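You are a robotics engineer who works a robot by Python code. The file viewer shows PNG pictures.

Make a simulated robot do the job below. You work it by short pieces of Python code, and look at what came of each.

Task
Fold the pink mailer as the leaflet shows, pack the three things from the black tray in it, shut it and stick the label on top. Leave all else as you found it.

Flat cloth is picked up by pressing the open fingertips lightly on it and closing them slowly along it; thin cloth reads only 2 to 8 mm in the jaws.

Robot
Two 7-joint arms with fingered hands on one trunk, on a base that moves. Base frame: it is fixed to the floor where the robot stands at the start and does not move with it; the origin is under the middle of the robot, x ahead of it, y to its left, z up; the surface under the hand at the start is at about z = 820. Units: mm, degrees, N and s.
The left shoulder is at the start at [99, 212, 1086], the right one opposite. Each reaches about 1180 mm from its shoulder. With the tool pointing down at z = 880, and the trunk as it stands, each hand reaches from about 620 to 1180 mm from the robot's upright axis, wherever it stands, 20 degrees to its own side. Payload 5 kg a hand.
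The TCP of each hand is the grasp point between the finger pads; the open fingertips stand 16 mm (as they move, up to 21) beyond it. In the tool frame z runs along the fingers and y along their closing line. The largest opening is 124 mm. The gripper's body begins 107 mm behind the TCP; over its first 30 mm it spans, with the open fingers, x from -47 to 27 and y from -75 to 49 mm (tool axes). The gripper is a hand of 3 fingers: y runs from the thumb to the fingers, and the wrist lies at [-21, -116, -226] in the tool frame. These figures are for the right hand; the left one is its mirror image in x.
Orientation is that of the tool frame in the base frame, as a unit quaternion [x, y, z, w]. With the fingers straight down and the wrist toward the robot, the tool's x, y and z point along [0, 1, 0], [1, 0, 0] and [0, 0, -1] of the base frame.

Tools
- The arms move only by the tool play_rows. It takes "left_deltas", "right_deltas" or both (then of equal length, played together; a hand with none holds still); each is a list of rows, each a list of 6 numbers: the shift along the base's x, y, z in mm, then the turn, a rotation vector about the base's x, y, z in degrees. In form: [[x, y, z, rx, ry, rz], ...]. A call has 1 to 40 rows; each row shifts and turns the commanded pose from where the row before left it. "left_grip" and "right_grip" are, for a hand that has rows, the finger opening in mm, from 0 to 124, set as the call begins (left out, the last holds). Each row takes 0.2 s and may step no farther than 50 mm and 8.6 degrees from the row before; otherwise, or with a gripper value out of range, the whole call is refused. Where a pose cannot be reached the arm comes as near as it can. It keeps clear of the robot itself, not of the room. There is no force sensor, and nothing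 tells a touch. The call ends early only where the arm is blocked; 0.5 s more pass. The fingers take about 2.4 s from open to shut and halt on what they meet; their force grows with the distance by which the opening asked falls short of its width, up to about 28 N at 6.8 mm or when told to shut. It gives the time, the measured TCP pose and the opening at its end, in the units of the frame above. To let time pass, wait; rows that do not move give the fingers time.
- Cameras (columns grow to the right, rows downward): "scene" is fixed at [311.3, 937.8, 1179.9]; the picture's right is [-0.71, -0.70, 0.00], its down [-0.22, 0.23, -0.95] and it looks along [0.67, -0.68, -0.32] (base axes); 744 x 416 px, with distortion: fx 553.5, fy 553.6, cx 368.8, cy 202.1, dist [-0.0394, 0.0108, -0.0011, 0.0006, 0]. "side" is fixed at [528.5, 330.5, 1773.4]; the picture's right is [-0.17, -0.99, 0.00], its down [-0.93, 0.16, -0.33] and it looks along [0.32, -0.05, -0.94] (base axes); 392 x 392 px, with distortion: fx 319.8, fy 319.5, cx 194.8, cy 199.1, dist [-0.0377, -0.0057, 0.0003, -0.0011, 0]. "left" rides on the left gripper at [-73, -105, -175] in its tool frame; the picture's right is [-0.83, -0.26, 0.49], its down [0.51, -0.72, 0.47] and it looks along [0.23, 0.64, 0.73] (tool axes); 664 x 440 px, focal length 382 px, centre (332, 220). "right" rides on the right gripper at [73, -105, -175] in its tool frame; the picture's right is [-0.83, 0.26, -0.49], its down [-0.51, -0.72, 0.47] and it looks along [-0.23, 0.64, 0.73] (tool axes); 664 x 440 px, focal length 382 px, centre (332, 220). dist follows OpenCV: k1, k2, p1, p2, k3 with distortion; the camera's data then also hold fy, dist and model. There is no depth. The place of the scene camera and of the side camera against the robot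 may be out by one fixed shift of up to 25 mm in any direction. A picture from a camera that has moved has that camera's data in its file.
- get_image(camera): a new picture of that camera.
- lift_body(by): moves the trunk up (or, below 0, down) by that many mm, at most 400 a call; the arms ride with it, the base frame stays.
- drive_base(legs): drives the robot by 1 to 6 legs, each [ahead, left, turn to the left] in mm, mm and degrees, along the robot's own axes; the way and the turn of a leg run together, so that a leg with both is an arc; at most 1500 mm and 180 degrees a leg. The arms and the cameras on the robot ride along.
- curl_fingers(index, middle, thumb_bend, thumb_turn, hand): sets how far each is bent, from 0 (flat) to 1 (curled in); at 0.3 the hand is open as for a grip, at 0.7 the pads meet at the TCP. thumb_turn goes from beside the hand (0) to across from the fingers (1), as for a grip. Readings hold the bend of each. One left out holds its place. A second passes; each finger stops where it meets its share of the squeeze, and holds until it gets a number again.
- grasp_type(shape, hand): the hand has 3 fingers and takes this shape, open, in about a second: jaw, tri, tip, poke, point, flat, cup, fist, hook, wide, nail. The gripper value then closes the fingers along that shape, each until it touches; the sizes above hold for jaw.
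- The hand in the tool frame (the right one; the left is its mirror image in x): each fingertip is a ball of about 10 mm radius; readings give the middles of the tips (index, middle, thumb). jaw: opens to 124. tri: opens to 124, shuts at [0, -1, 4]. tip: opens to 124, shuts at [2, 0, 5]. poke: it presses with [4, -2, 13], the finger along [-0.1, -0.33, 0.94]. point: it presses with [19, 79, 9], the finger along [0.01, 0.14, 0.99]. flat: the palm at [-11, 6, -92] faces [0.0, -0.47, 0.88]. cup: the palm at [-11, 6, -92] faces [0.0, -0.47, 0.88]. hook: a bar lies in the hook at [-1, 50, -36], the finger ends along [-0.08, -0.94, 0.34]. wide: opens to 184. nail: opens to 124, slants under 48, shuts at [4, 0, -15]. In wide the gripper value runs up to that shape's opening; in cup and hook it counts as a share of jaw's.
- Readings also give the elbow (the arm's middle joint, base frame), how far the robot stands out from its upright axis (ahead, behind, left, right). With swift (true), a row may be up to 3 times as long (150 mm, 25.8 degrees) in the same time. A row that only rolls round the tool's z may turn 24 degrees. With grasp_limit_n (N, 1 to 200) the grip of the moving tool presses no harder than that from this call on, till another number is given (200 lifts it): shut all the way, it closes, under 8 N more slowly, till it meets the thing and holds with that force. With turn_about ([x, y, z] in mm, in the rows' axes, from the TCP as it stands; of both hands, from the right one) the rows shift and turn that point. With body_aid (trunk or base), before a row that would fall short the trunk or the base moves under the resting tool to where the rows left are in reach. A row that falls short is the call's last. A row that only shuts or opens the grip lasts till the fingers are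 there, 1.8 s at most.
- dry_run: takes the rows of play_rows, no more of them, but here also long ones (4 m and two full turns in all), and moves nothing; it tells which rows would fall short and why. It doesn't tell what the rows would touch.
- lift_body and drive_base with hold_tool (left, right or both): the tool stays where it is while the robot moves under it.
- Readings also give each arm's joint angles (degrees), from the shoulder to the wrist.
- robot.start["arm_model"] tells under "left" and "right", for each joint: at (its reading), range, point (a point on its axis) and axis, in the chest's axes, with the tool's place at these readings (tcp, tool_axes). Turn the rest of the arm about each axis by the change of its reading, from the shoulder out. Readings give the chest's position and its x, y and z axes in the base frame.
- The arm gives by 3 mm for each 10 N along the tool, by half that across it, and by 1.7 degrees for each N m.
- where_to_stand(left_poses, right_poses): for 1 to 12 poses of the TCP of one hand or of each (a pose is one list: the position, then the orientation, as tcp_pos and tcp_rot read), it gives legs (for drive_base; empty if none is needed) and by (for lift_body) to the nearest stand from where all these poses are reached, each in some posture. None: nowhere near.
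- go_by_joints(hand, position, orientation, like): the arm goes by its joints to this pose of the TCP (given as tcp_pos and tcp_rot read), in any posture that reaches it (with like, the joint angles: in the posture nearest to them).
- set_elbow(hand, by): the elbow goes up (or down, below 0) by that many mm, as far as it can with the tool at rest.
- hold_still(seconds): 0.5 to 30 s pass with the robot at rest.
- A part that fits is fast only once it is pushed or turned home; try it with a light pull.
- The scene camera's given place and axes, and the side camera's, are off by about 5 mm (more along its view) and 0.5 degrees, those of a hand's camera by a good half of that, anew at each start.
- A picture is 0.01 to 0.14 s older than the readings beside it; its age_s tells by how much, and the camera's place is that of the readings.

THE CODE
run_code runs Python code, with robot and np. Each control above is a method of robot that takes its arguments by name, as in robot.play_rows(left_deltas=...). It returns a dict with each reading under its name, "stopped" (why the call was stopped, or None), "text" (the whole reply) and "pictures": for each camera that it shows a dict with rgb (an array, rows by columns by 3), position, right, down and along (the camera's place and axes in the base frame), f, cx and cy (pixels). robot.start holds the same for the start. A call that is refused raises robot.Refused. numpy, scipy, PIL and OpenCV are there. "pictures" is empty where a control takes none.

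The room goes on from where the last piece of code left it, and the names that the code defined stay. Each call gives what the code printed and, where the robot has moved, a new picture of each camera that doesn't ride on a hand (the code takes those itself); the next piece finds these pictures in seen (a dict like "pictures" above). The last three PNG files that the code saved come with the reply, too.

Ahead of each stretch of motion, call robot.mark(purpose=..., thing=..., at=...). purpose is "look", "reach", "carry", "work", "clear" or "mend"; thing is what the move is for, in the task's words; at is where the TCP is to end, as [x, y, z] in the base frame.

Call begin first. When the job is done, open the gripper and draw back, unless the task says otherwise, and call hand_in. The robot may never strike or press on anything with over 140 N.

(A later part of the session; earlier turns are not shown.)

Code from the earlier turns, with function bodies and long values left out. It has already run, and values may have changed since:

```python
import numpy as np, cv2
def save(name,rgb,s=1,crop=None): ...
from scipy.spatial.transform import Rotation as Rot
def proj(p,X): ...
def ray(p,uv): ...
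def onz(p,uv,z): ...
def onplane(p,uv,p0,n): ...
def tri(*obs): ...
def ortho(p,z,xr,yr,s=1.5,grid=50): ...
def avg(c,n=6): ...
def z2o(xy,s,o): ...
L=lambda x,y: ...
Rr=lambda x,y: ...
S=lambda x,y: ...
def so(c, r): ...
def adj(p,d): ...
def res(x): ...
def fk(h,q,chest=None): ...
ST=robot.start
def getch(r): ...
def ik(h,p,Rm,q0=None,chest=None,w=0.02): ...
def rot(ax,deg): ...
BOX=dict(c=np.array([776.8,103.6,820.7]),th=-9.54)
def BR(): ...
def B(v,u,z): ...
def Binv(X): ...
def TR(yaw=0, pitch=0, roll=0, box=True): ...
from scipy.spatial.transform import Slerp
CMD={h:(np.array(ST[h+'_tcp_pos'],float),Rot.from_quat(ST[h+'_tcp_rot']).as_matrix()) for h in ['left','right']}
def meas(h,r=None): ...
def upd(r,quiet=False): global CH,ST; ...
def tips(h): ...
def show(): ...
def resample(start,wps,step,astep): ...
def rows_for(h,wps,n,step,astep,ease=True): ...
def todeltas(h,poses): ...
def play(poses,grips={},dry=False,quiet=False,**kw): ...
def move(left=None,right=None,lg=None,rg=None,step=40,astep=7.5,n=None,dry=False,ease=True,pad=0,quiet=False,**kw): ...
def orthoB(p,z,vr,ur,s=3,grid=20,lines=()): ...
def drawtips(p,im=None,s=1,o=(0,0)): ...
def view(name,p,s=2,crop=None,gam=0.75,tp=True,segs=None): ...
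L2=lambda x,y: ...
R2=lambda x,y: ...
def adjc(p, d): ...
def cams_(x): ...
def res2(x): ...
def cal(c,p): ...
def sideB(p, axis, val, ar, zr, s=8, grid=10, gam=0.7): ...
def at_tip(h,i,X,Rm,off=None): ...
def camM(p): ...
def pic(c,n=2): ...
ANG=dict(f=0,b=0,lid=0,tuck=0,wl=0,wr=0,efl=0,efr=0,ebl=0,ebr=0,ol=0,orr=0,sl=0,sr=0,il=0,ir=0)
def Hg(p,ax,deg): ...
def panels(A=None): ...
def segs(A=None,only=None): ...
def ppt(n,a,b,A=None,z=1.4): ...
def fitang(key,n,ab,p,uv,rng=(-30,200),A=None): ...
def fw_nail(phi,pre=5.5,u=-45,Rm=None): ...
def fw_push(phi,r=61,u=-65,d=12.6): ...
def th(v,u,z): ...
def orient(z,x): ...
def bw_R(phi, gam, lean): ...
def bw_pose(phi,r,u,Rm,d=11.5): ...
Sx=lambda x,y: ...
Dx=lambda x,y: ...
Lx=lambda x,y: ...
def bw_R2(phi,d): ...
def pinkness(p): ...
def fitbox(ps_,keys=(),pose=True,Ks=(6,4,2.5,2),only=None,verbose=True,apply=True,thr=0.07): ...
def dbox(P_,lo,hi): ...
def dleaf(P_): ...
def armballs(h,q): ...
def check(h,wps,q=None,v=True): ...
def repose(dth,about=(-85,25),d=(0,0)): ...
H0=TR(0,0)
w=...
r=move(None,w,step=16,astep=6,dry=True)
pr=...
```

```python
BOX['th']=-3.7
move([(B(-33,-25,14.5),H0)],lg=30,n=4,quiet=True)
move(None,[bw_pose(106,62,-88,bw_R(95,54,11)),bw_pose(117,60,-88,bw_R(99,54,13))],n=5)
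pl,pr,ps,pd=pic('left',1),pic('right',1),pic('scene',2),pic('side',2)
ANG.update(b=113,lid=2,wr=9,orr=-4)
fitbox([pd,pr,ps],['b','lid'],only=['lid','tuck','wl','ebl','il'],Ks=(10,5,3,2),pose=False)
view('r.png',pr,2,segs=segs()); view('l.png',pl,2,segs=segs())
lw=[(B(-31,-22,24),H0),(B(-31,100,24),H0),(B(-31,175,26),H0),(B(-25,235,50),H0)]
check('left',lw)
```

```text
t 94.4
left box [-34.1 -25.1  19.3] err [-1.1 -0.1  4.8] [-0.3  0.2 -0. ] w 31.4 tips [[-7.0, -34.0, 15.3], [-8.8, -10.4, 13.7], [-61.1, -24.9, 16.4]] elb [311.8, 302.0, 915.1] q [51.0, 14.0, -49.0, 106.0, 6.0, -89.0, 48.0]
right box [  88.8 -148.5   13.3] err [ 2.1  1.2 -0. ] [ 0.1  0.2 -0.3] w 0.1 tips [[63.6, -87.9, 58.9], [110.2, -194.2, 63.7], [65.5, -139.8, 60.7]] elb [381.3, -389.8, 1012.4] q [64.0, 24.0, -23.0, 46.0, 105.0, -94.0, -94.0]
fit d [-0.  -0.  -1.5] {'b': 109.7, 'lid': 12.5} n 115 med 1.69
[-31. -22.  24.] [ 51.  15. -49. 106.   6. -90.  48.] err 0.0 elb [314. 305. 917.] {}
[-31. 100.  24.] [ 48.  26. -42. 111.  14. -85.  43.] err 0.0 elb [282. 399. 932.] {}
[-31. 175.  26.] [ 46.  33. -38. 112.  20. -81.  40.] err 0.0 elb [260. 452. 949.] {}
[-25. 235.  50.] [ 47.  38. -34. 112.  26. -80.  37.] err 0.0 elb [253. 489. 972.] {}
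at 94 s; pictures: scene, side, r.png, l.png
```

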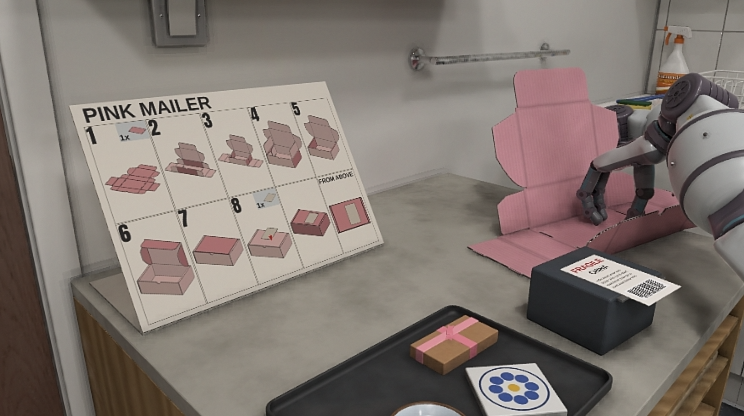

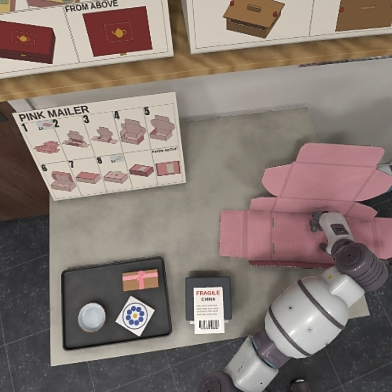

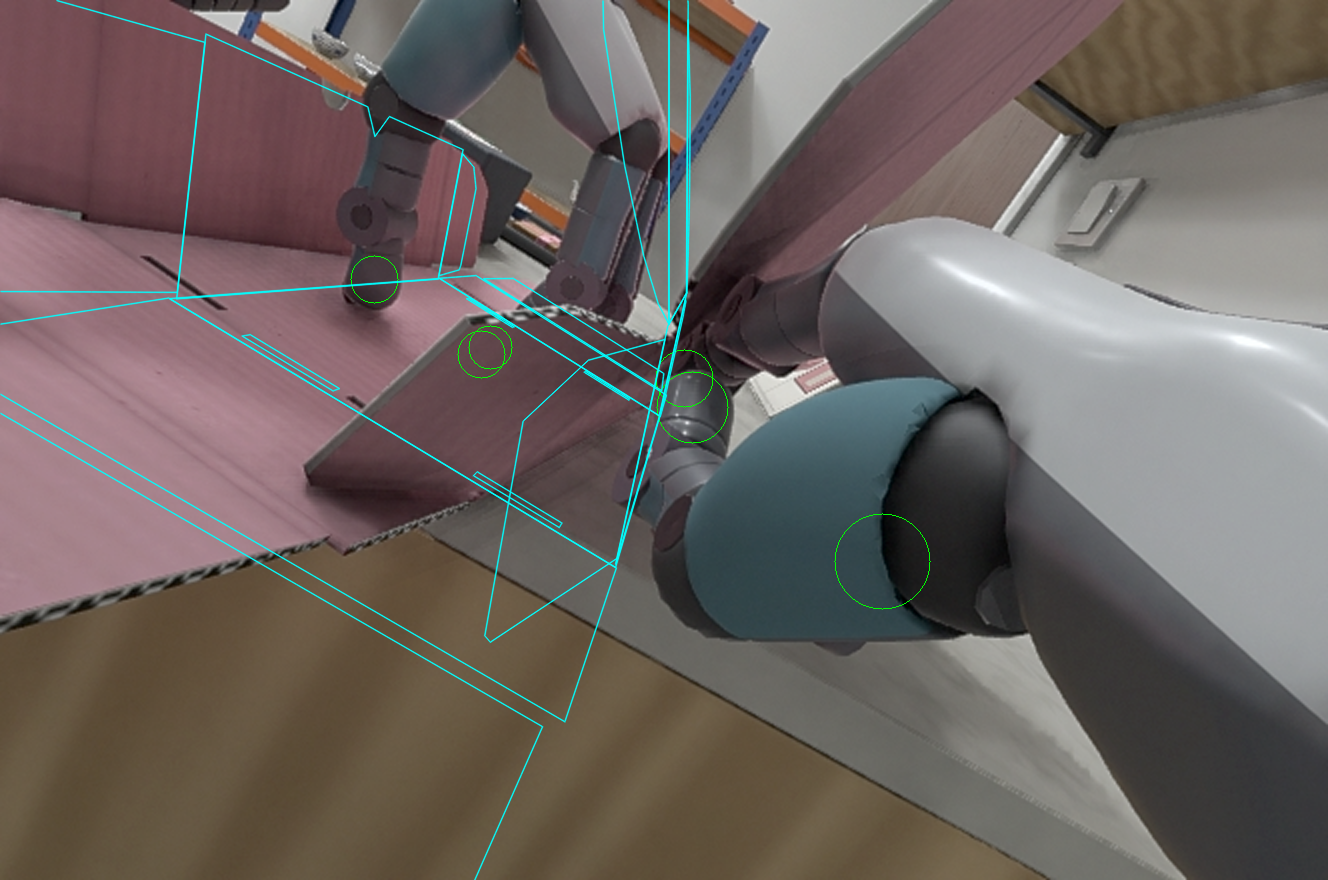

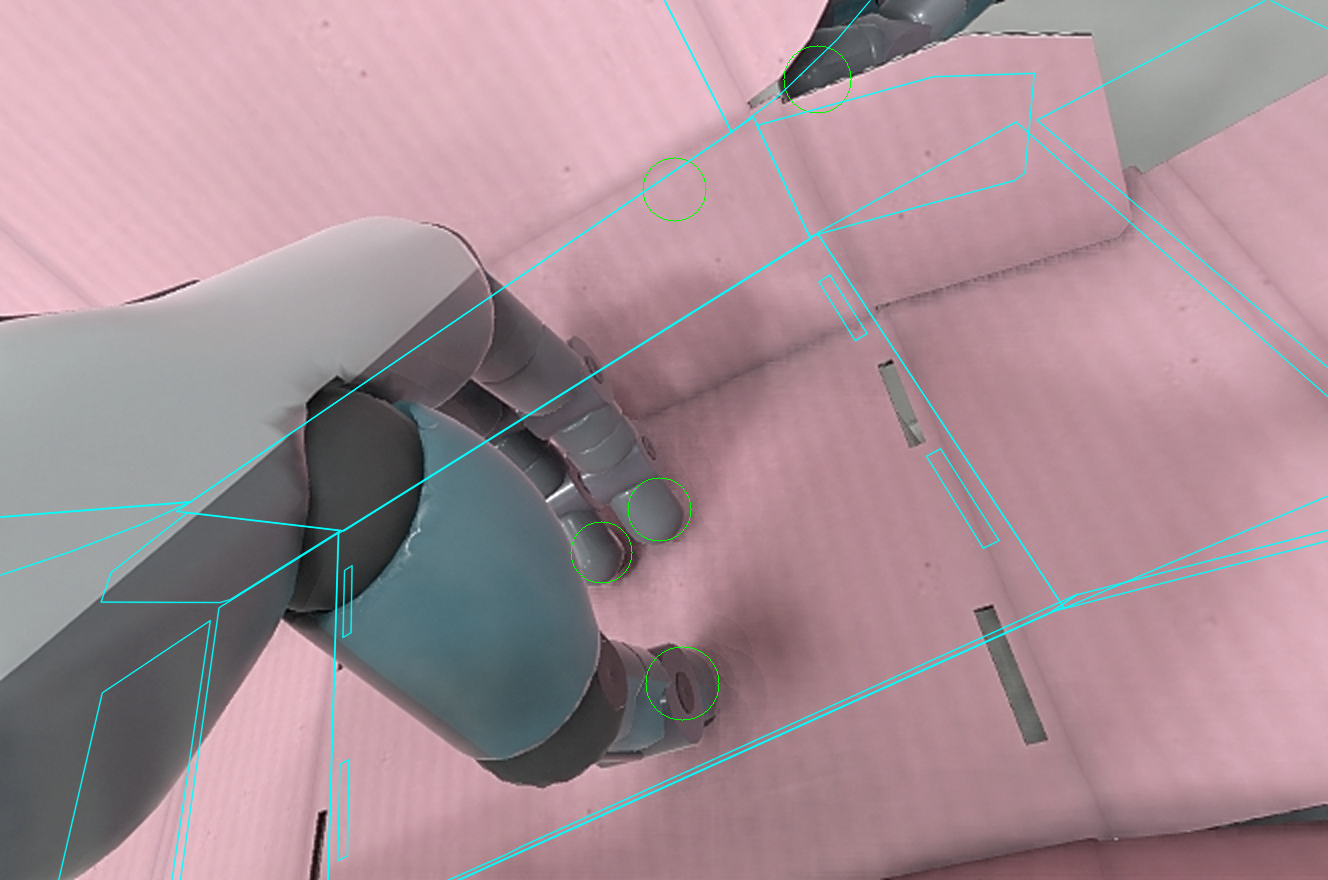

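```python
def from_slots(p,q1,q2,side=-1,s=2):
    a=onz(p,z2o(q1,s,(0,0)),821.6); b=onz(p,z2o(q2,s,(0,0)),821.6); d=a-b
    BOX['th']=np.degrees(np.arctan2(d[1],d[0])); BOX['c']=np.r_[((a+b)/2+BR()@[0,-side*112.65,0])[:2],820.]; print(np.linalg.norm(d),BOX)
from_slots(pl,(901,403),(1011,674))
ANG.update(b=75,lid=3,wr=9,orr=8,ebr=20)
fitbox([pd,pr,ps,pl],['b','lid','ebr','orr'],only=['lid','tuck','wl','ebl','il','ol','ebr','ir'],Ks=(14,10,5,3,2)); print(BOX); show()
view('r.png',pr,2,segs=segs()); view('b.png',ps,4,(380,40,744,300),segs=segs())
for u in (-80,-50,-20):
    check('left',[(B(-86,u,25),TR(0,30))])
```

```text
82.56716729747757 {'c': array([672.14, -35.05, 820.  ]), 'th': np.float64(-13.082098782144023)}
fit d [ 2.02 -2.54 -0.33] {'b': 71.4, 'lid': 2.5, 'ebr': 17.7, 'orr': 7.8} n 360 med 0.9
{'c': array([674.15, -37.59, 820.  ]), 'th': np.float64(-13.414251758000031)}
t 94.4
left box [ -0.8 -29.   19.3] err [-1.1 -0.3  4.8] [-0.3  0.2 -0. ] w 31.4 tips [[27.5, -33.1, 15.3], [21.7, -10.2, 13.7], [-27.4, -33.3, 16.4]] elb [311.8, 302.0, 915.1] q [51.0, 14.0, -49.0, 106.0, 6.0, -89.0, 48.0]
right box [ 141.2 -129.9   13.3] err [ 1.9  1.5 -0. ] [ 0.1  0.2 -0.3] w 0.1 tips [[106.2, -74.4, 58.9], [170.0, -171.3, 63.7], [116.7, -125.2, 60.7]] elb [381.3, -389.8, 1012.4] q [64.0, 24.0, -23.0, 46.0, 105.0, -94.0, -94.0]
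[-86. -80.  25.] [ 37.  23. -61. 122. -28. -68.  59.] err 0.0 elb [202. 372. 882.] {}
[-86. -50.  25.] [ 36.  26. -59. 123. -26. -66.  58.] err 0.0 elb [192. 395. 888.] {}
[-86. -20.  25.] [ 35.  29. -56. 124. -24. -63.  57.] err 0.0 elb [182. 418. 895.] {}
at 94 s; pictures: r.png, b.png
```

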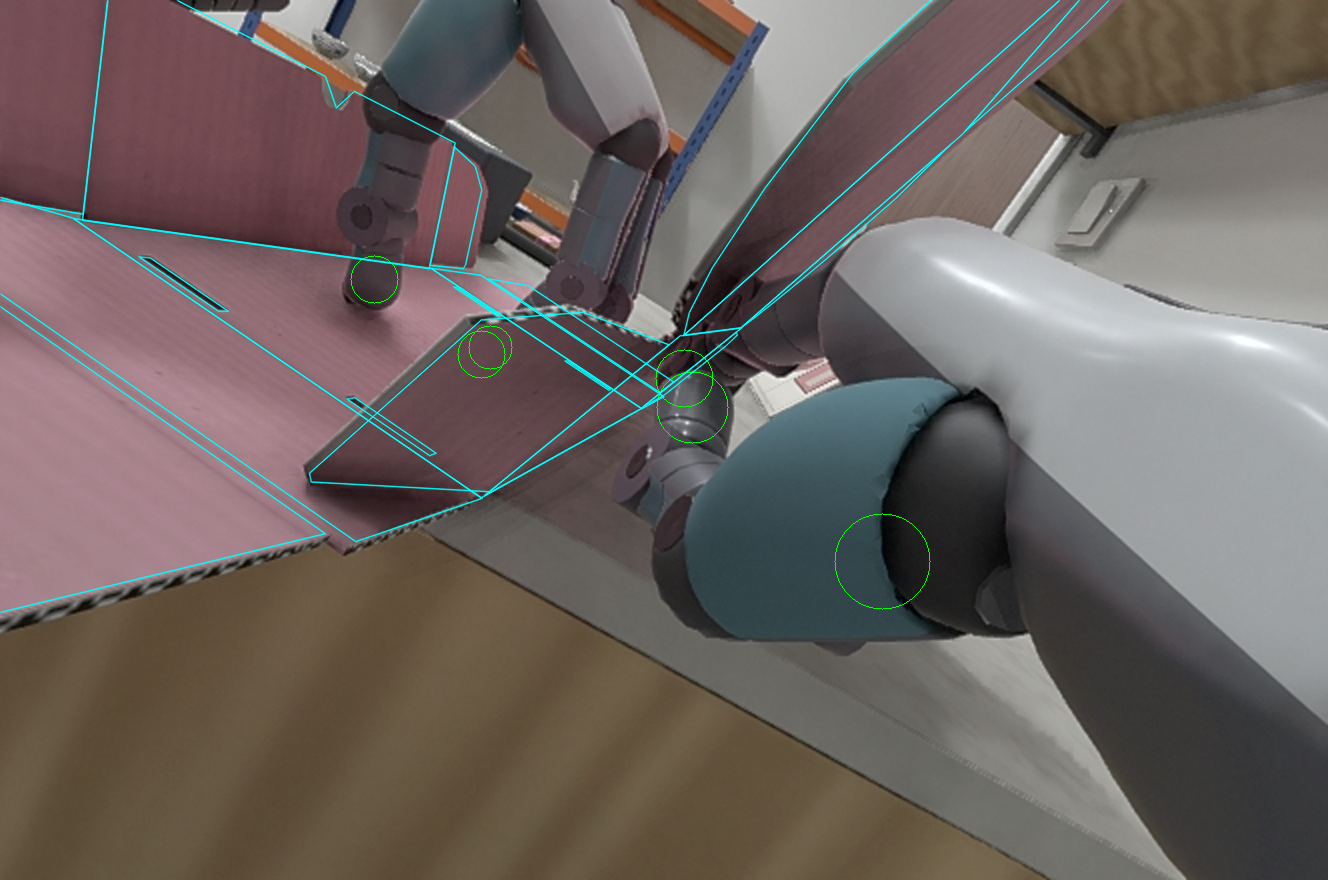

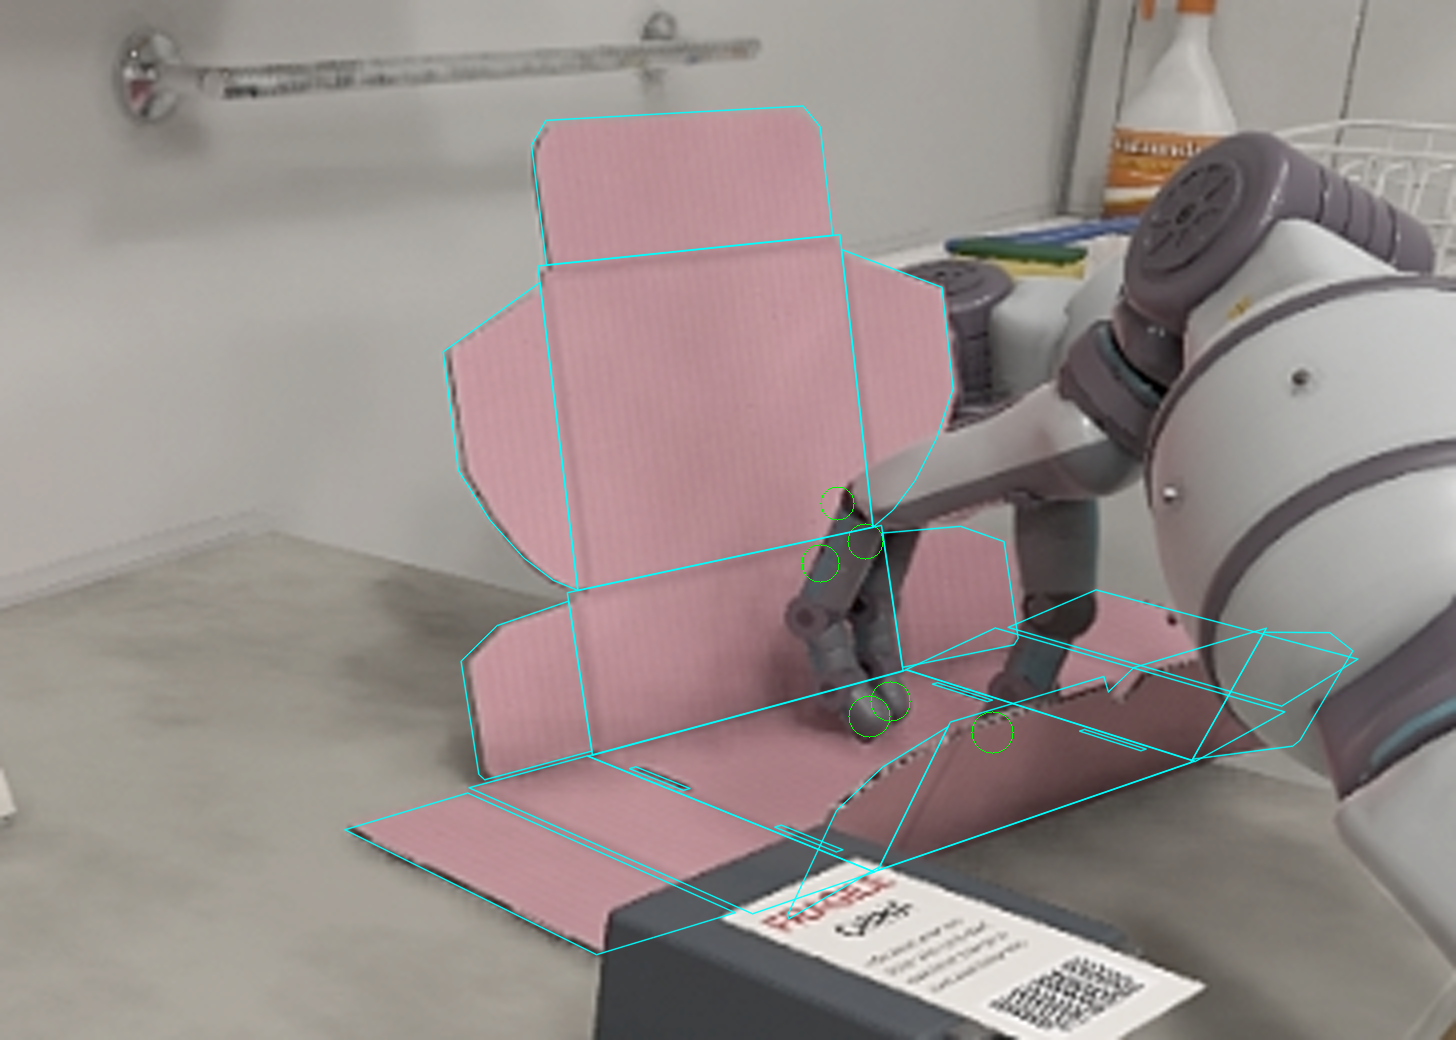

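```python
robot.mark(purpose='mend',thing='front wall of the pink mailer, to hold the blank',at=B(-88,-72,33).round().tolist())
rel=bw_pose(52,60,-76,bw_R(75,50,8))
check('right',[rel])
def fwp(r,u,pitch,phi=73): 
    a=np.radians(phi); return (B(-78.6-r*np.cos(a),u,1+r*np.sin(a)),TR(0,pitch))
lw=[(B(-8,-32,70),TR(8,3)),(B(-40,-48,112),TR(4,12)),(B(-85,-66,116),TR(1,22)),fwp(108,-72,26),fwp(75,-72,30)]
move(lw+[fwp(33,-72,32)],[rel],dry=True)
move(None,[rel],step=12,quiet=True)
move(lw,lg=26,step=30)
pl,pr,ps,pd=pic('left',1),pic('right',1),pic('scene',2),pic('side',2)
ANG.update(b=52)
fitbox([pd,pr,ps,pl],['b','f'],only=['lid','tuck','wl','ebl','il','ol','f','efl'],Ks=(14,10,5,3,2)); print(BOX); show()
view('r.png',pr,2,segs=segs()); view('l.png',pl,2,segs=segs())
```

```text
[ 128. -135.  -15.] [ 59.  23. -19.  44. 110. -89. -78.] err 0.0 elb [ 359. -390.  986.] {}
every row is in reach
left fingertips at the last pose, as now bent (base frame): [[594.0, -102.0, 862.0], [598.0, -78.0, 861.0], [552.0, -82.0, 834.0]]
right fingertips at the last pose, as now bent (base frame): [[778.0, -142.0, 861.0], [791.0, -256.0, 844.0], [766.0, -192.0, 859.0]]
t 99.1
left box [-100.6  -71.2   72.5] err [-0.1  0.8 -0.2] [-0.2  0.1 -0.3] w 26.3 tips [[-78.8, -80.3, 78.6], [-78.1, -55.9, 80.0], [-120.3, -71.4, 58.5]] elb [218.7, 384.3, 890.5] q [40.0, 25.0, -61.0, 128.0, -24.0, -73.0, 56.0]
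right box [ 130.4 -134.7  -15.6] err [ 2.3  0.3 -1.1] [ 0.  -0.2  0.1] w 0.1 tips [[125.6, -76.8, 39.3], [164.6, -184.9, 21.8], [124.8, -128.7, 37.3]] elb [363.1, -387.4, 988.3] q [60.0, 23.0, -18.0, 43.0, 109.0, -89.0, -78.0]
fit d [-20.57  13.32  -6.96] {'b': 38.2, 'f': 56.7} n 590 med 0.8
{'c': array([653.58, -24.27, 820.  ]), 'th': np.float64(-20.370867517787662)}
t 99.1
left box [-67.3 -88.2  72.5] err [-0.2  0.8 -0.2] [-0.2  0.1 -0.3] w 26.3 tips [[-44.5, -94.6, 78.6], [-46.8, -70.3, 80.0], [-86.9, -90.8, 58.5]] elb [218.7, 384.3, 890.5] q [40.0, 25.0, -61.0, 128.0, -24.0, -73.0, 56.0]
right box [ 169.6 -123.3  -15.6] err [ 2.2  0.6 -1.1] [ 0.  -0.2  0.1] w 0.1 tips [[157.9, -66.4, 39.3], [209.7, -168.9, 21.8], [163.4, -118.0, 37.3]] elb [363.1, -387.4, 988.3] q [60.0, 23.0, -18.0, 43.0, 109.0, -89.0, -78.0]
at 99 s; pictures: scene, side, r.png, l.png
```

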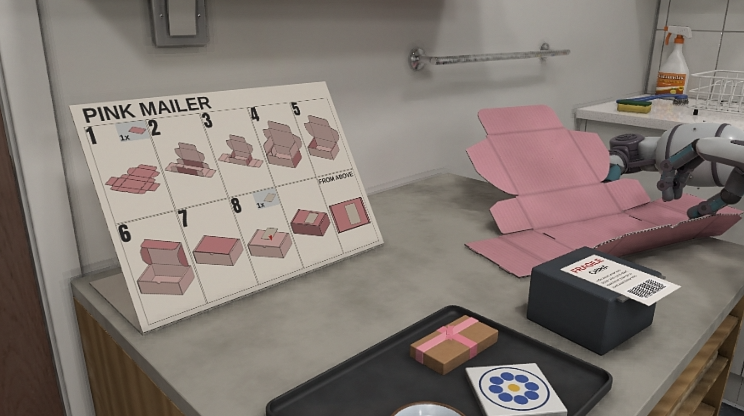

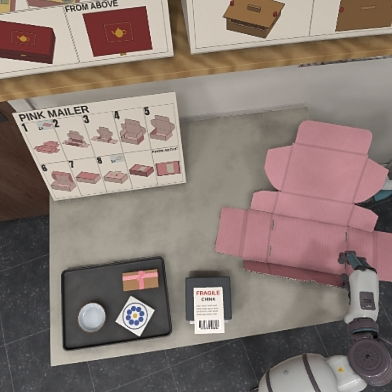

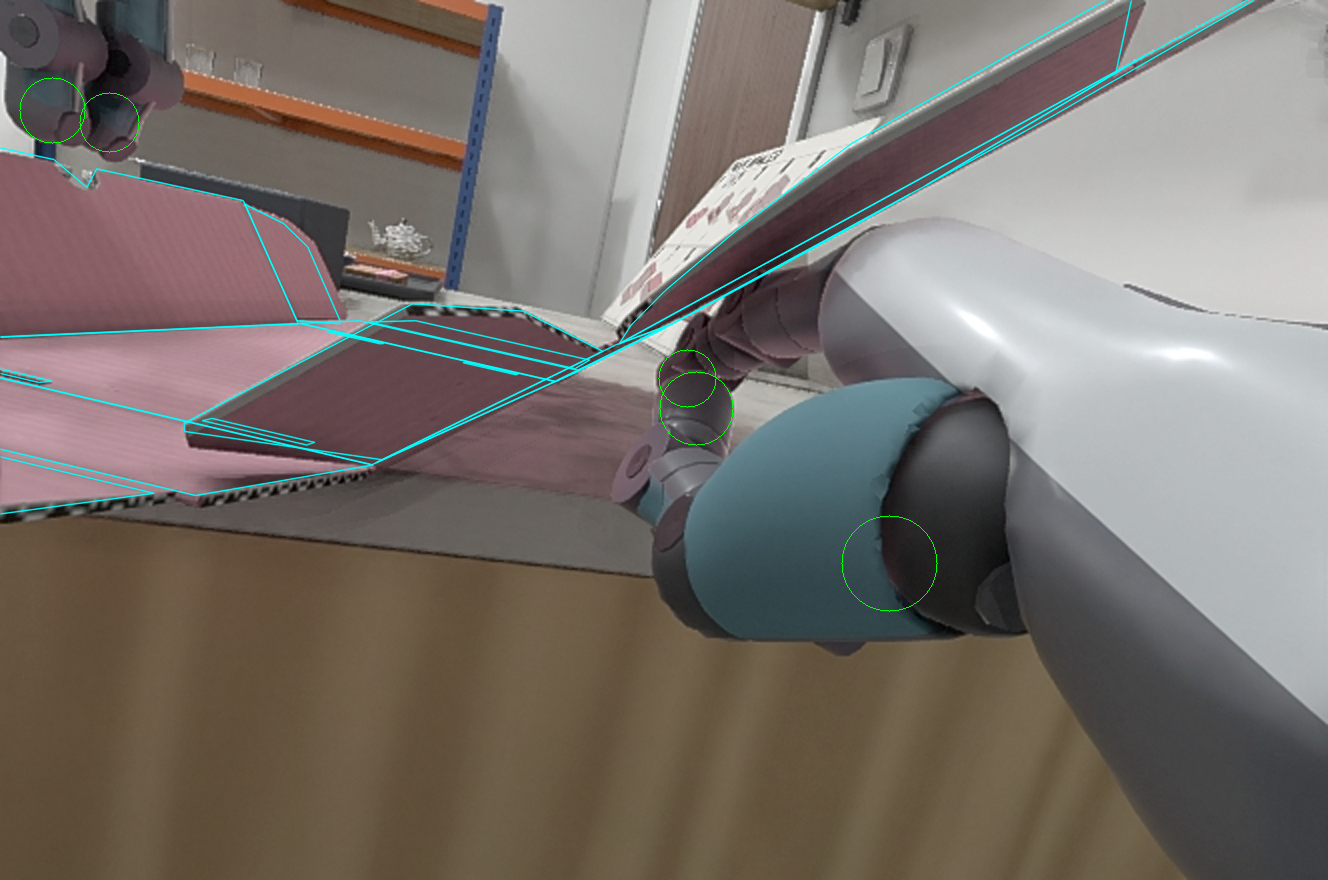

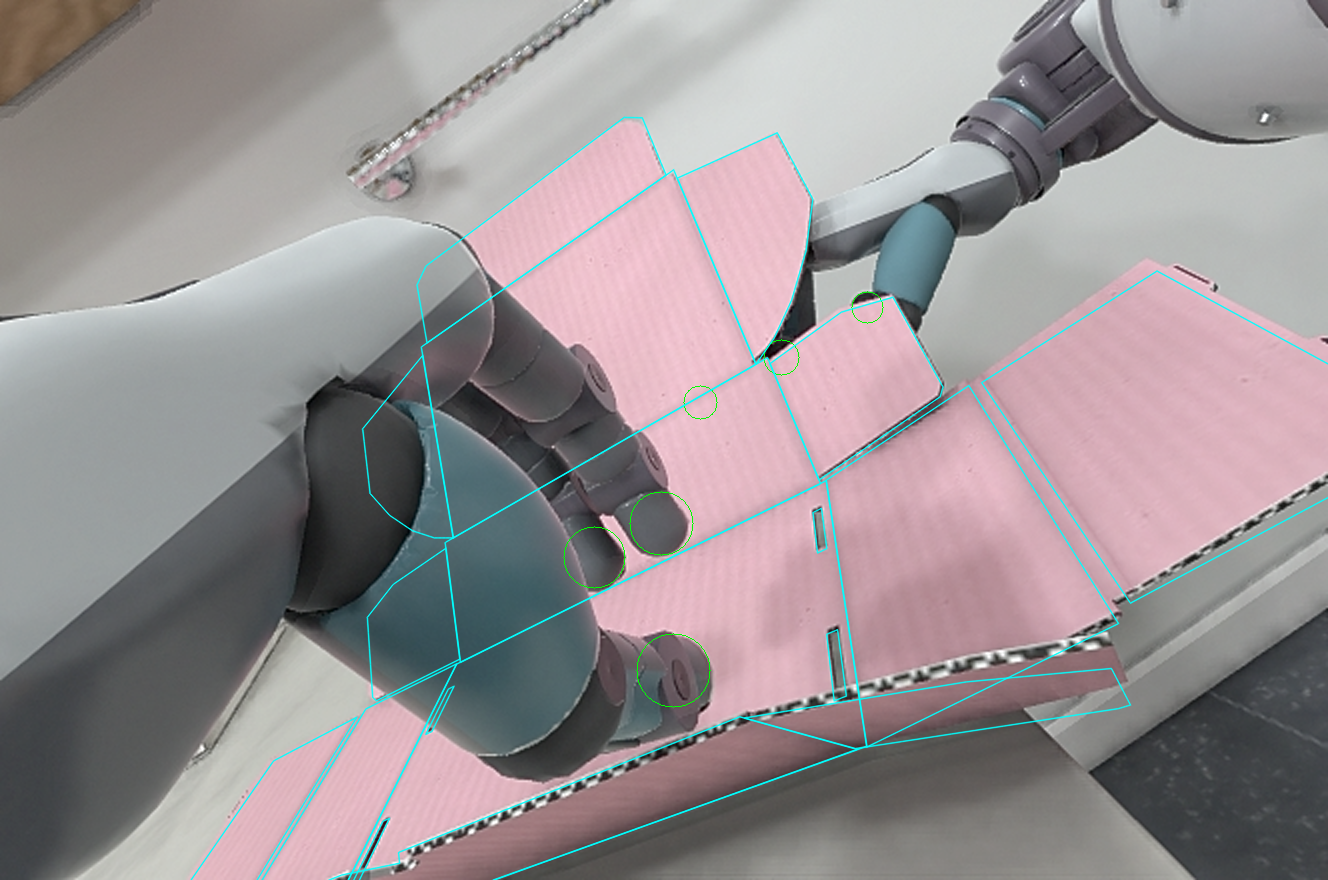

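```python
Rc=CMD['left'][1]
move([(B(-62,-86,112),Rc),(B(-80,-78,126),TR(2,28))],step=25,quiet=True)
pl,pr,ps,pd=pic('left',1),pic('right',1),pic('scene',2),pic('side',2)
ANG.update(f=68)
fitbox([pd,pr,ps,pl],['b','f','orr'],only=['lid','tuck','wl','ebl','il','ol','f','efl','ir'],Ks=(14,10,5,3,2)); print(BOX); show()
view('l.png',pl,2,segs=segs())
```

```text
fit d [-0.31  0.81 -0.54] {'b': 37.1, 'f': 55.7, 'orr': 10.6} n 611 med 0.67
{'c': array([653.27, -23.46, 820.  ]), 'th': np.float64(-20.911176230001168)}
t 100.3
left box [-78.6 -80.2 125.6] err [ 0.1 -0.8 -0.4] [ 0.1 -0.4  0.1] w 26.3 tips [[-56.2, -88.2, 131.1], [-56.8, -63.8, 132.6], [-98.7, -81.4, 112.1]] elb [243.7, 403.5, 912.7] q [44.0, 27.0, -59.0, 134.0, -14.0, -77.0, 51.0]
right box [ 171.5 -122.3  -16. ] err [ 2.3  0.7 -1.5] [ 0.  -0.2  0.1] w 0.1 tips [[159.2, -65.5, 38.9], [211.9, -167.5, 21.4], [165.2, -117.1, 36.9]] elb [363.1, -387.4, 988.3] q [60.0, 23.0, -18.0, 43.0, 109.0, -89.0, -78.0]
at 100 s; pictures: scene, side, l.png
```

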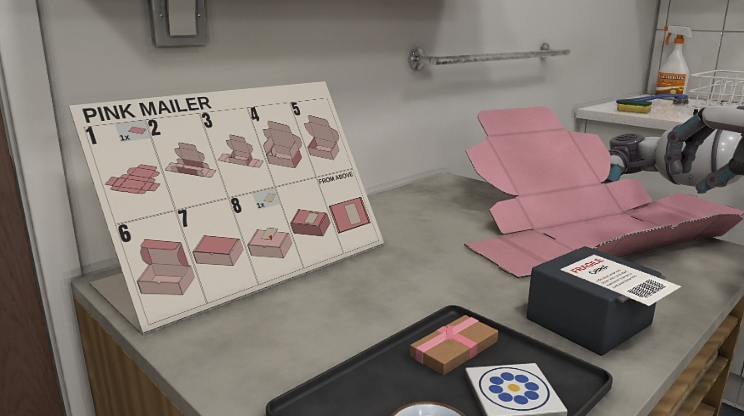

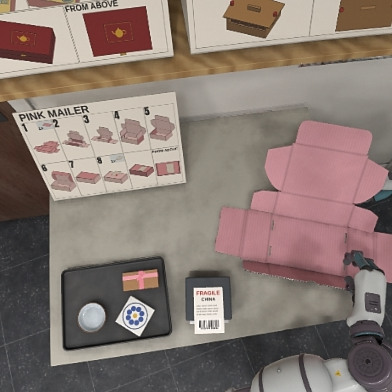

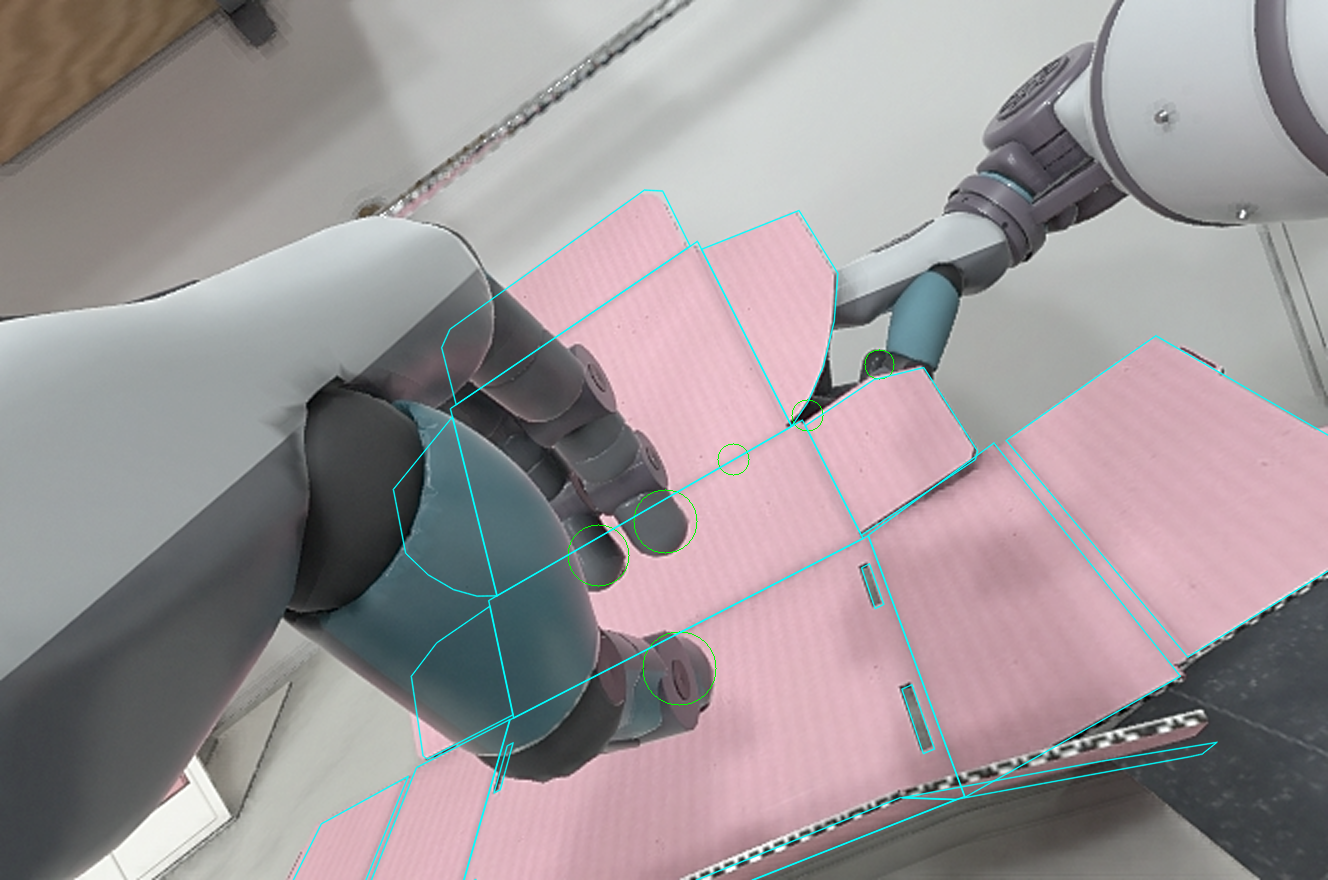

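```python
lw=[(B(-125,-72,118),TR(0,30)),fwp(112,-70,32,56),fwp(80,-70,33,56),fwp(39,-70,33,56)]
check('left',lw); r=move(lw,dry=True)
if 'every row is in reach' in r['text']:
    robot.mark(purpose='mend',thing='front wall of the pink mailer, to hold the blank',at=lw[-1][0].round().tolist())
    move(lw,step=25,quiet=True)
    move([CMD['left']],lg=0,n=2,grasp_limit_n=22)
    pl,pr,ps,pd=pic('left',1),pic('right',1),pic('scene',2),pic('side',2)
    fitbox([pd,pr,ps,pl],['b','f'],only=['lid','tuck','wl','ebl','il','ol','f','efl','ir'],Ks=(10,5,3,2)); print(BOX)
    view('l.png',pl,2,segs=segs())
```

```text
[-125.  -72.  118.] [ 39.  33. -60. 139. -17. -72.  53.] err 0.0 elb [204. 448. 920.] {}
[-141.  -70.   94.] [ 35.  36. -61. 139. -23. -67.  56.] err 0.0 elb [172. 465. 919.] {}
[-123.  -70.   67.] [ 34.  35. -61. 134. -26. -63.  58.] err 0.0 elb [169. 460. 915.] {}
[-100.  -70.   33.] [ 35.  34. -61. 129. -27. -59.  60.] err 0.0 elb [171. 450. 910.] {}
every row is in reach
left fingertips at the last pose, as now bent (base frame): [[551.0, -69.0, 861.0], [561.0, -47.0, 861.0], [517.0, -46.0, 837.0]]
t 104.3
left box [-99.3 -69.3  32. ] err [ 1.2  0.7 -1.3] [-0.3 -0.1  0.3] w 0.0 tips [[-91.2, -77.4, 31.2], [-91.0, -52.6, 32.2], [-107.4, -69.9, 24.0]] elb [164.3, 447.9, 906.3] q [34.0, 34.0, -61.0, 128.0, -27.0, -58.0, 60.0]
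right box [ 171.3 -121.9  -16. ] err [ 2.2  1.  -1.5] [ 0.  -0.2  0.1] w 0.1 tips [[159.1, -65.1, 38.9], [211.8, -167.2, 21.4], [165.0, -116.7, 36.9]] elb [362.3, -387.4, 987.5] q [60.0, 23.0, -18.0, 44.0, 109.0, -89.0, -78.0]
fit d [-3.33  1.2  -0.95] {'b': 35.1, 'f': 55.1} n 614 med 0.97
{'c': array([649.94, -22.26, 820.  ]), 'th': np.float64(-21.86022601871824)}
at 104 s; pictures: scene, side, l.png
```

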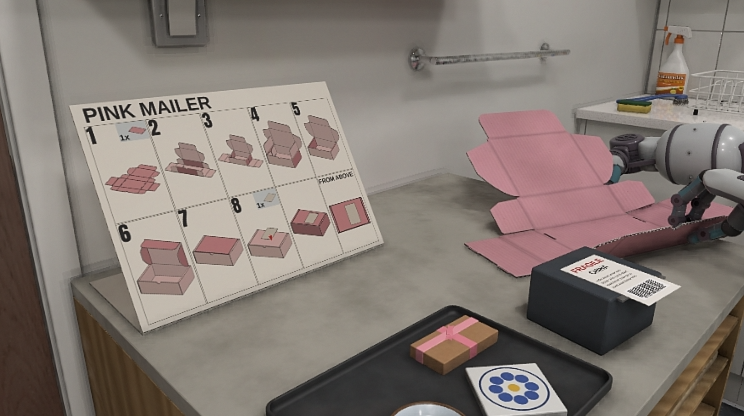

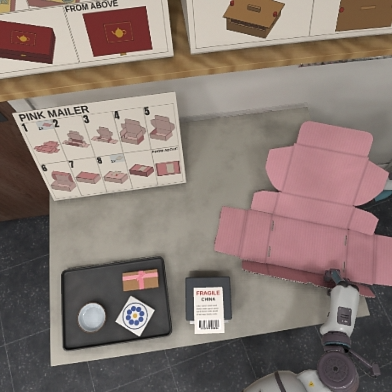

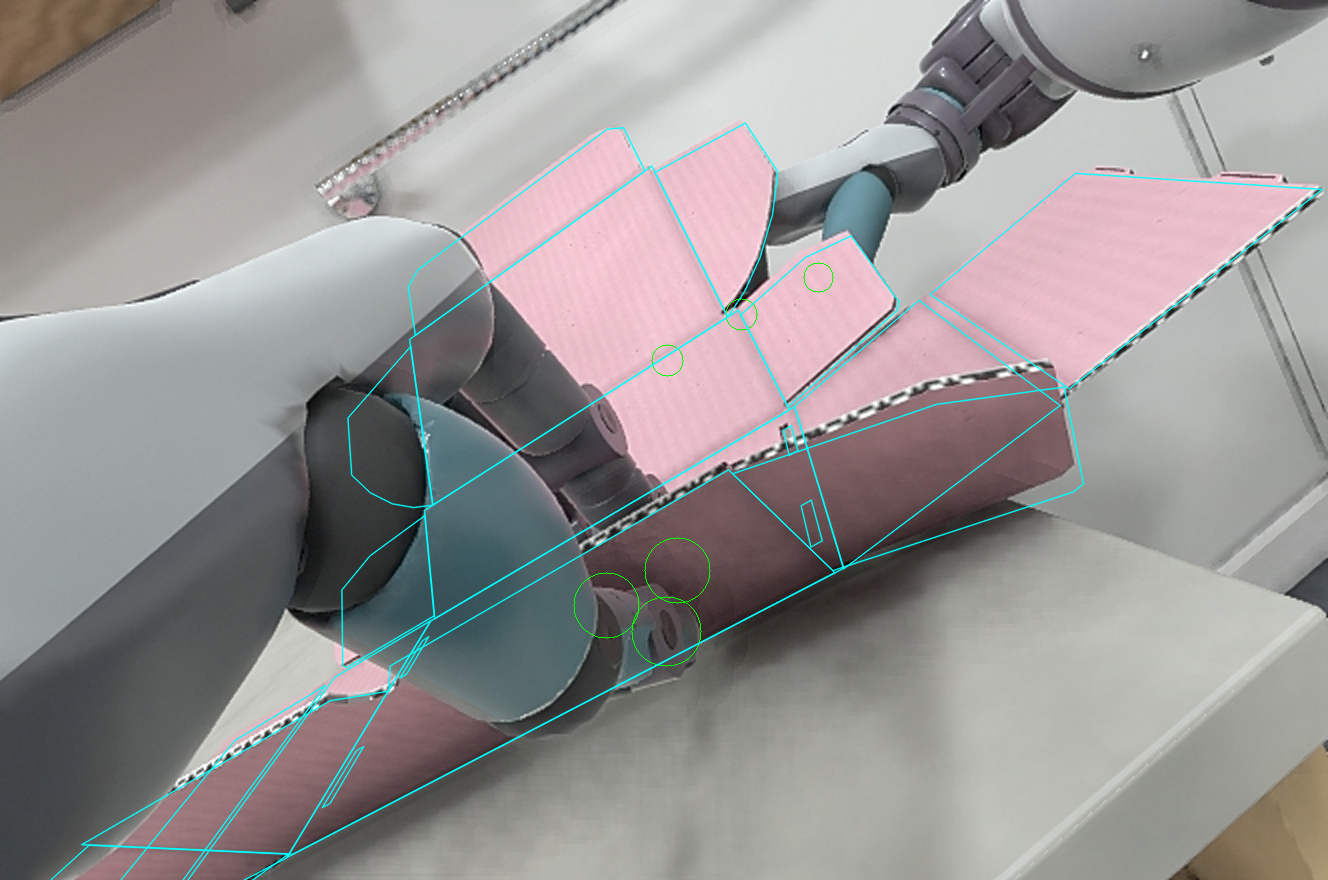

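```python
def inbox(pose): return (Binv(pose[0]),BR().T@pose[1])
def outbox(q): return (B(*q[0]),BR()@q[1])
def lerp(a,b,t): return (a[0]+(b[0]-a[0])*t,Slerp([0,1],Rot.from_matrix([a[1],b[1]]))(t).as_matrix())
B0=dict(BOX); Lr=inbox(CMD['left']); Rr0=inbox(CMD['right']); Rr1=inbox(bw_pose(80,63,-70,bw_R(80,54,3)))
c1=np.array([676,-44,820.]); th1=-6
lw=[];rw=[]
for t in np.linspace(0,1,7)[1:]:
    BOX['c']=B0['c']+(c1-B0['c'])*t; BOX['th']=B0['th']+(th1-B0['th'])*t
    a=outbox(Lr); lw.append((a[0],rot([0,0,1],3*t)@a[1])); rw.append(outbox(lerp(Rr0,Rr1,t)))
check('left',lw[-1:]); check('right',rw)
r=move(lw,rw,n=10,dry=True)
if 'every row is in reach' in r['text']:
    robot.mark(purpose='mend',thing='pink mailer, slid to the table edge',at=lw[-1][0].round().tolist())
    move(lw,rw,n=10)
    pl,pr,ps,pd=pic('left',1),pic('right',1),pic('scene',2),pic('side',2)
    ANG.update(b=75,f=62,efr=0)
    fitbox([pd,pr,ps,pl],['b','f','lid'],only=['lid','tuck','wl','ebl','il','ol','f'],Ks=(16,10,5,3,2)); print(BOX)
    view('r.png',pr,2,segs=segs()); view('b.png',ps,4,(380,40,744,300),segs=segs())
else: BOX.update(B0)
```

```text
[-96. -72.  33.] [ 34.  16. -60. 119. -41. -76.  61.] err 0.0 elb [179. 312. 855.] {}
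[ 108. -141.  -10.] [ 60.  23. -19.  46. 108. -89. -78.] err 0.0 elb [ 360. -389.  984.] {}
[ 109. -138.   -6.] [ 60.  23. -19.  47. 108. -89. -78.] err 0.0 elb [ 360. -390.  986.] {}
[ 110. -136.   -2.] [ 60.  24. -20.  48. 107. -89. -78.] err 0.0 elb [ 361. -392.  987.] {}
[ 110. -134.    3.] [ 60.  24. -20.  49. 106. -89. -79.] err 0.0 elb [ 361. -393.  988.] {}
[ 110. -134.    7.] [ 60.  24. -20.  50. 106. -89. -79.] err 0.0 elb [ 361. -395.  989.] {}
[ 110. -134.   11.] [ 60.  24. -21.  52. 105. -89. -80.] err 0.0 elb [ 361. -397.  990.] {}
every row is in reach
left fingertips at the last pose, as now bent (base frame): [[581.0, -113.0, 852.0], [582.0, -89.0, 853.0], [566.0, -105.0, 844.0]]
right fingertips at the last pose, as now bent (base frame): [[770.0, -126.0, 880.0], [795.0, -239.0, 878.0], [762.0, -177.0, 883.0]]
t 106.9
left box [-97.6 -72.4  32.8] err [-1.9 -0.9 -0.5] [0.  0.2 0. ] w 0.0 tips [[-89.8, -80.3, 31.5], [-89.4, -55.9, 32.7], [-105.4, -72.2, 24.6]] elb [182.8, 313.4, 858.0] q [34.0, 16.0, -60.0, 119.0, -41.0, -76.0, 61.0]
right box [ 112.3 -134.    10.7] err [ 2.  -0.4 -0.6] [ 0.2  0.1 -0.2] w 0.1 tips [[102.3, -71.7, 59.7], [138.2, -182.1, 56.5], [99.3, -123.5, 61.5]] elb [362.0, -397.7, 995.6] q [61.0, 24.0, -22.0, 50.0, 106.0, -89.0, -80.0]
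fit d [-4.53 -2.37 -1.46] {'b': 73.1, 'f': 60.2, 'lid': -5.4} n 255 med 0.67
{'c': array([671.47, -46.37, 820.  ]), 'th': np.float64(-7.46460217290306)}
at 107 s; pictures: scene, side, r.png, b.png
```

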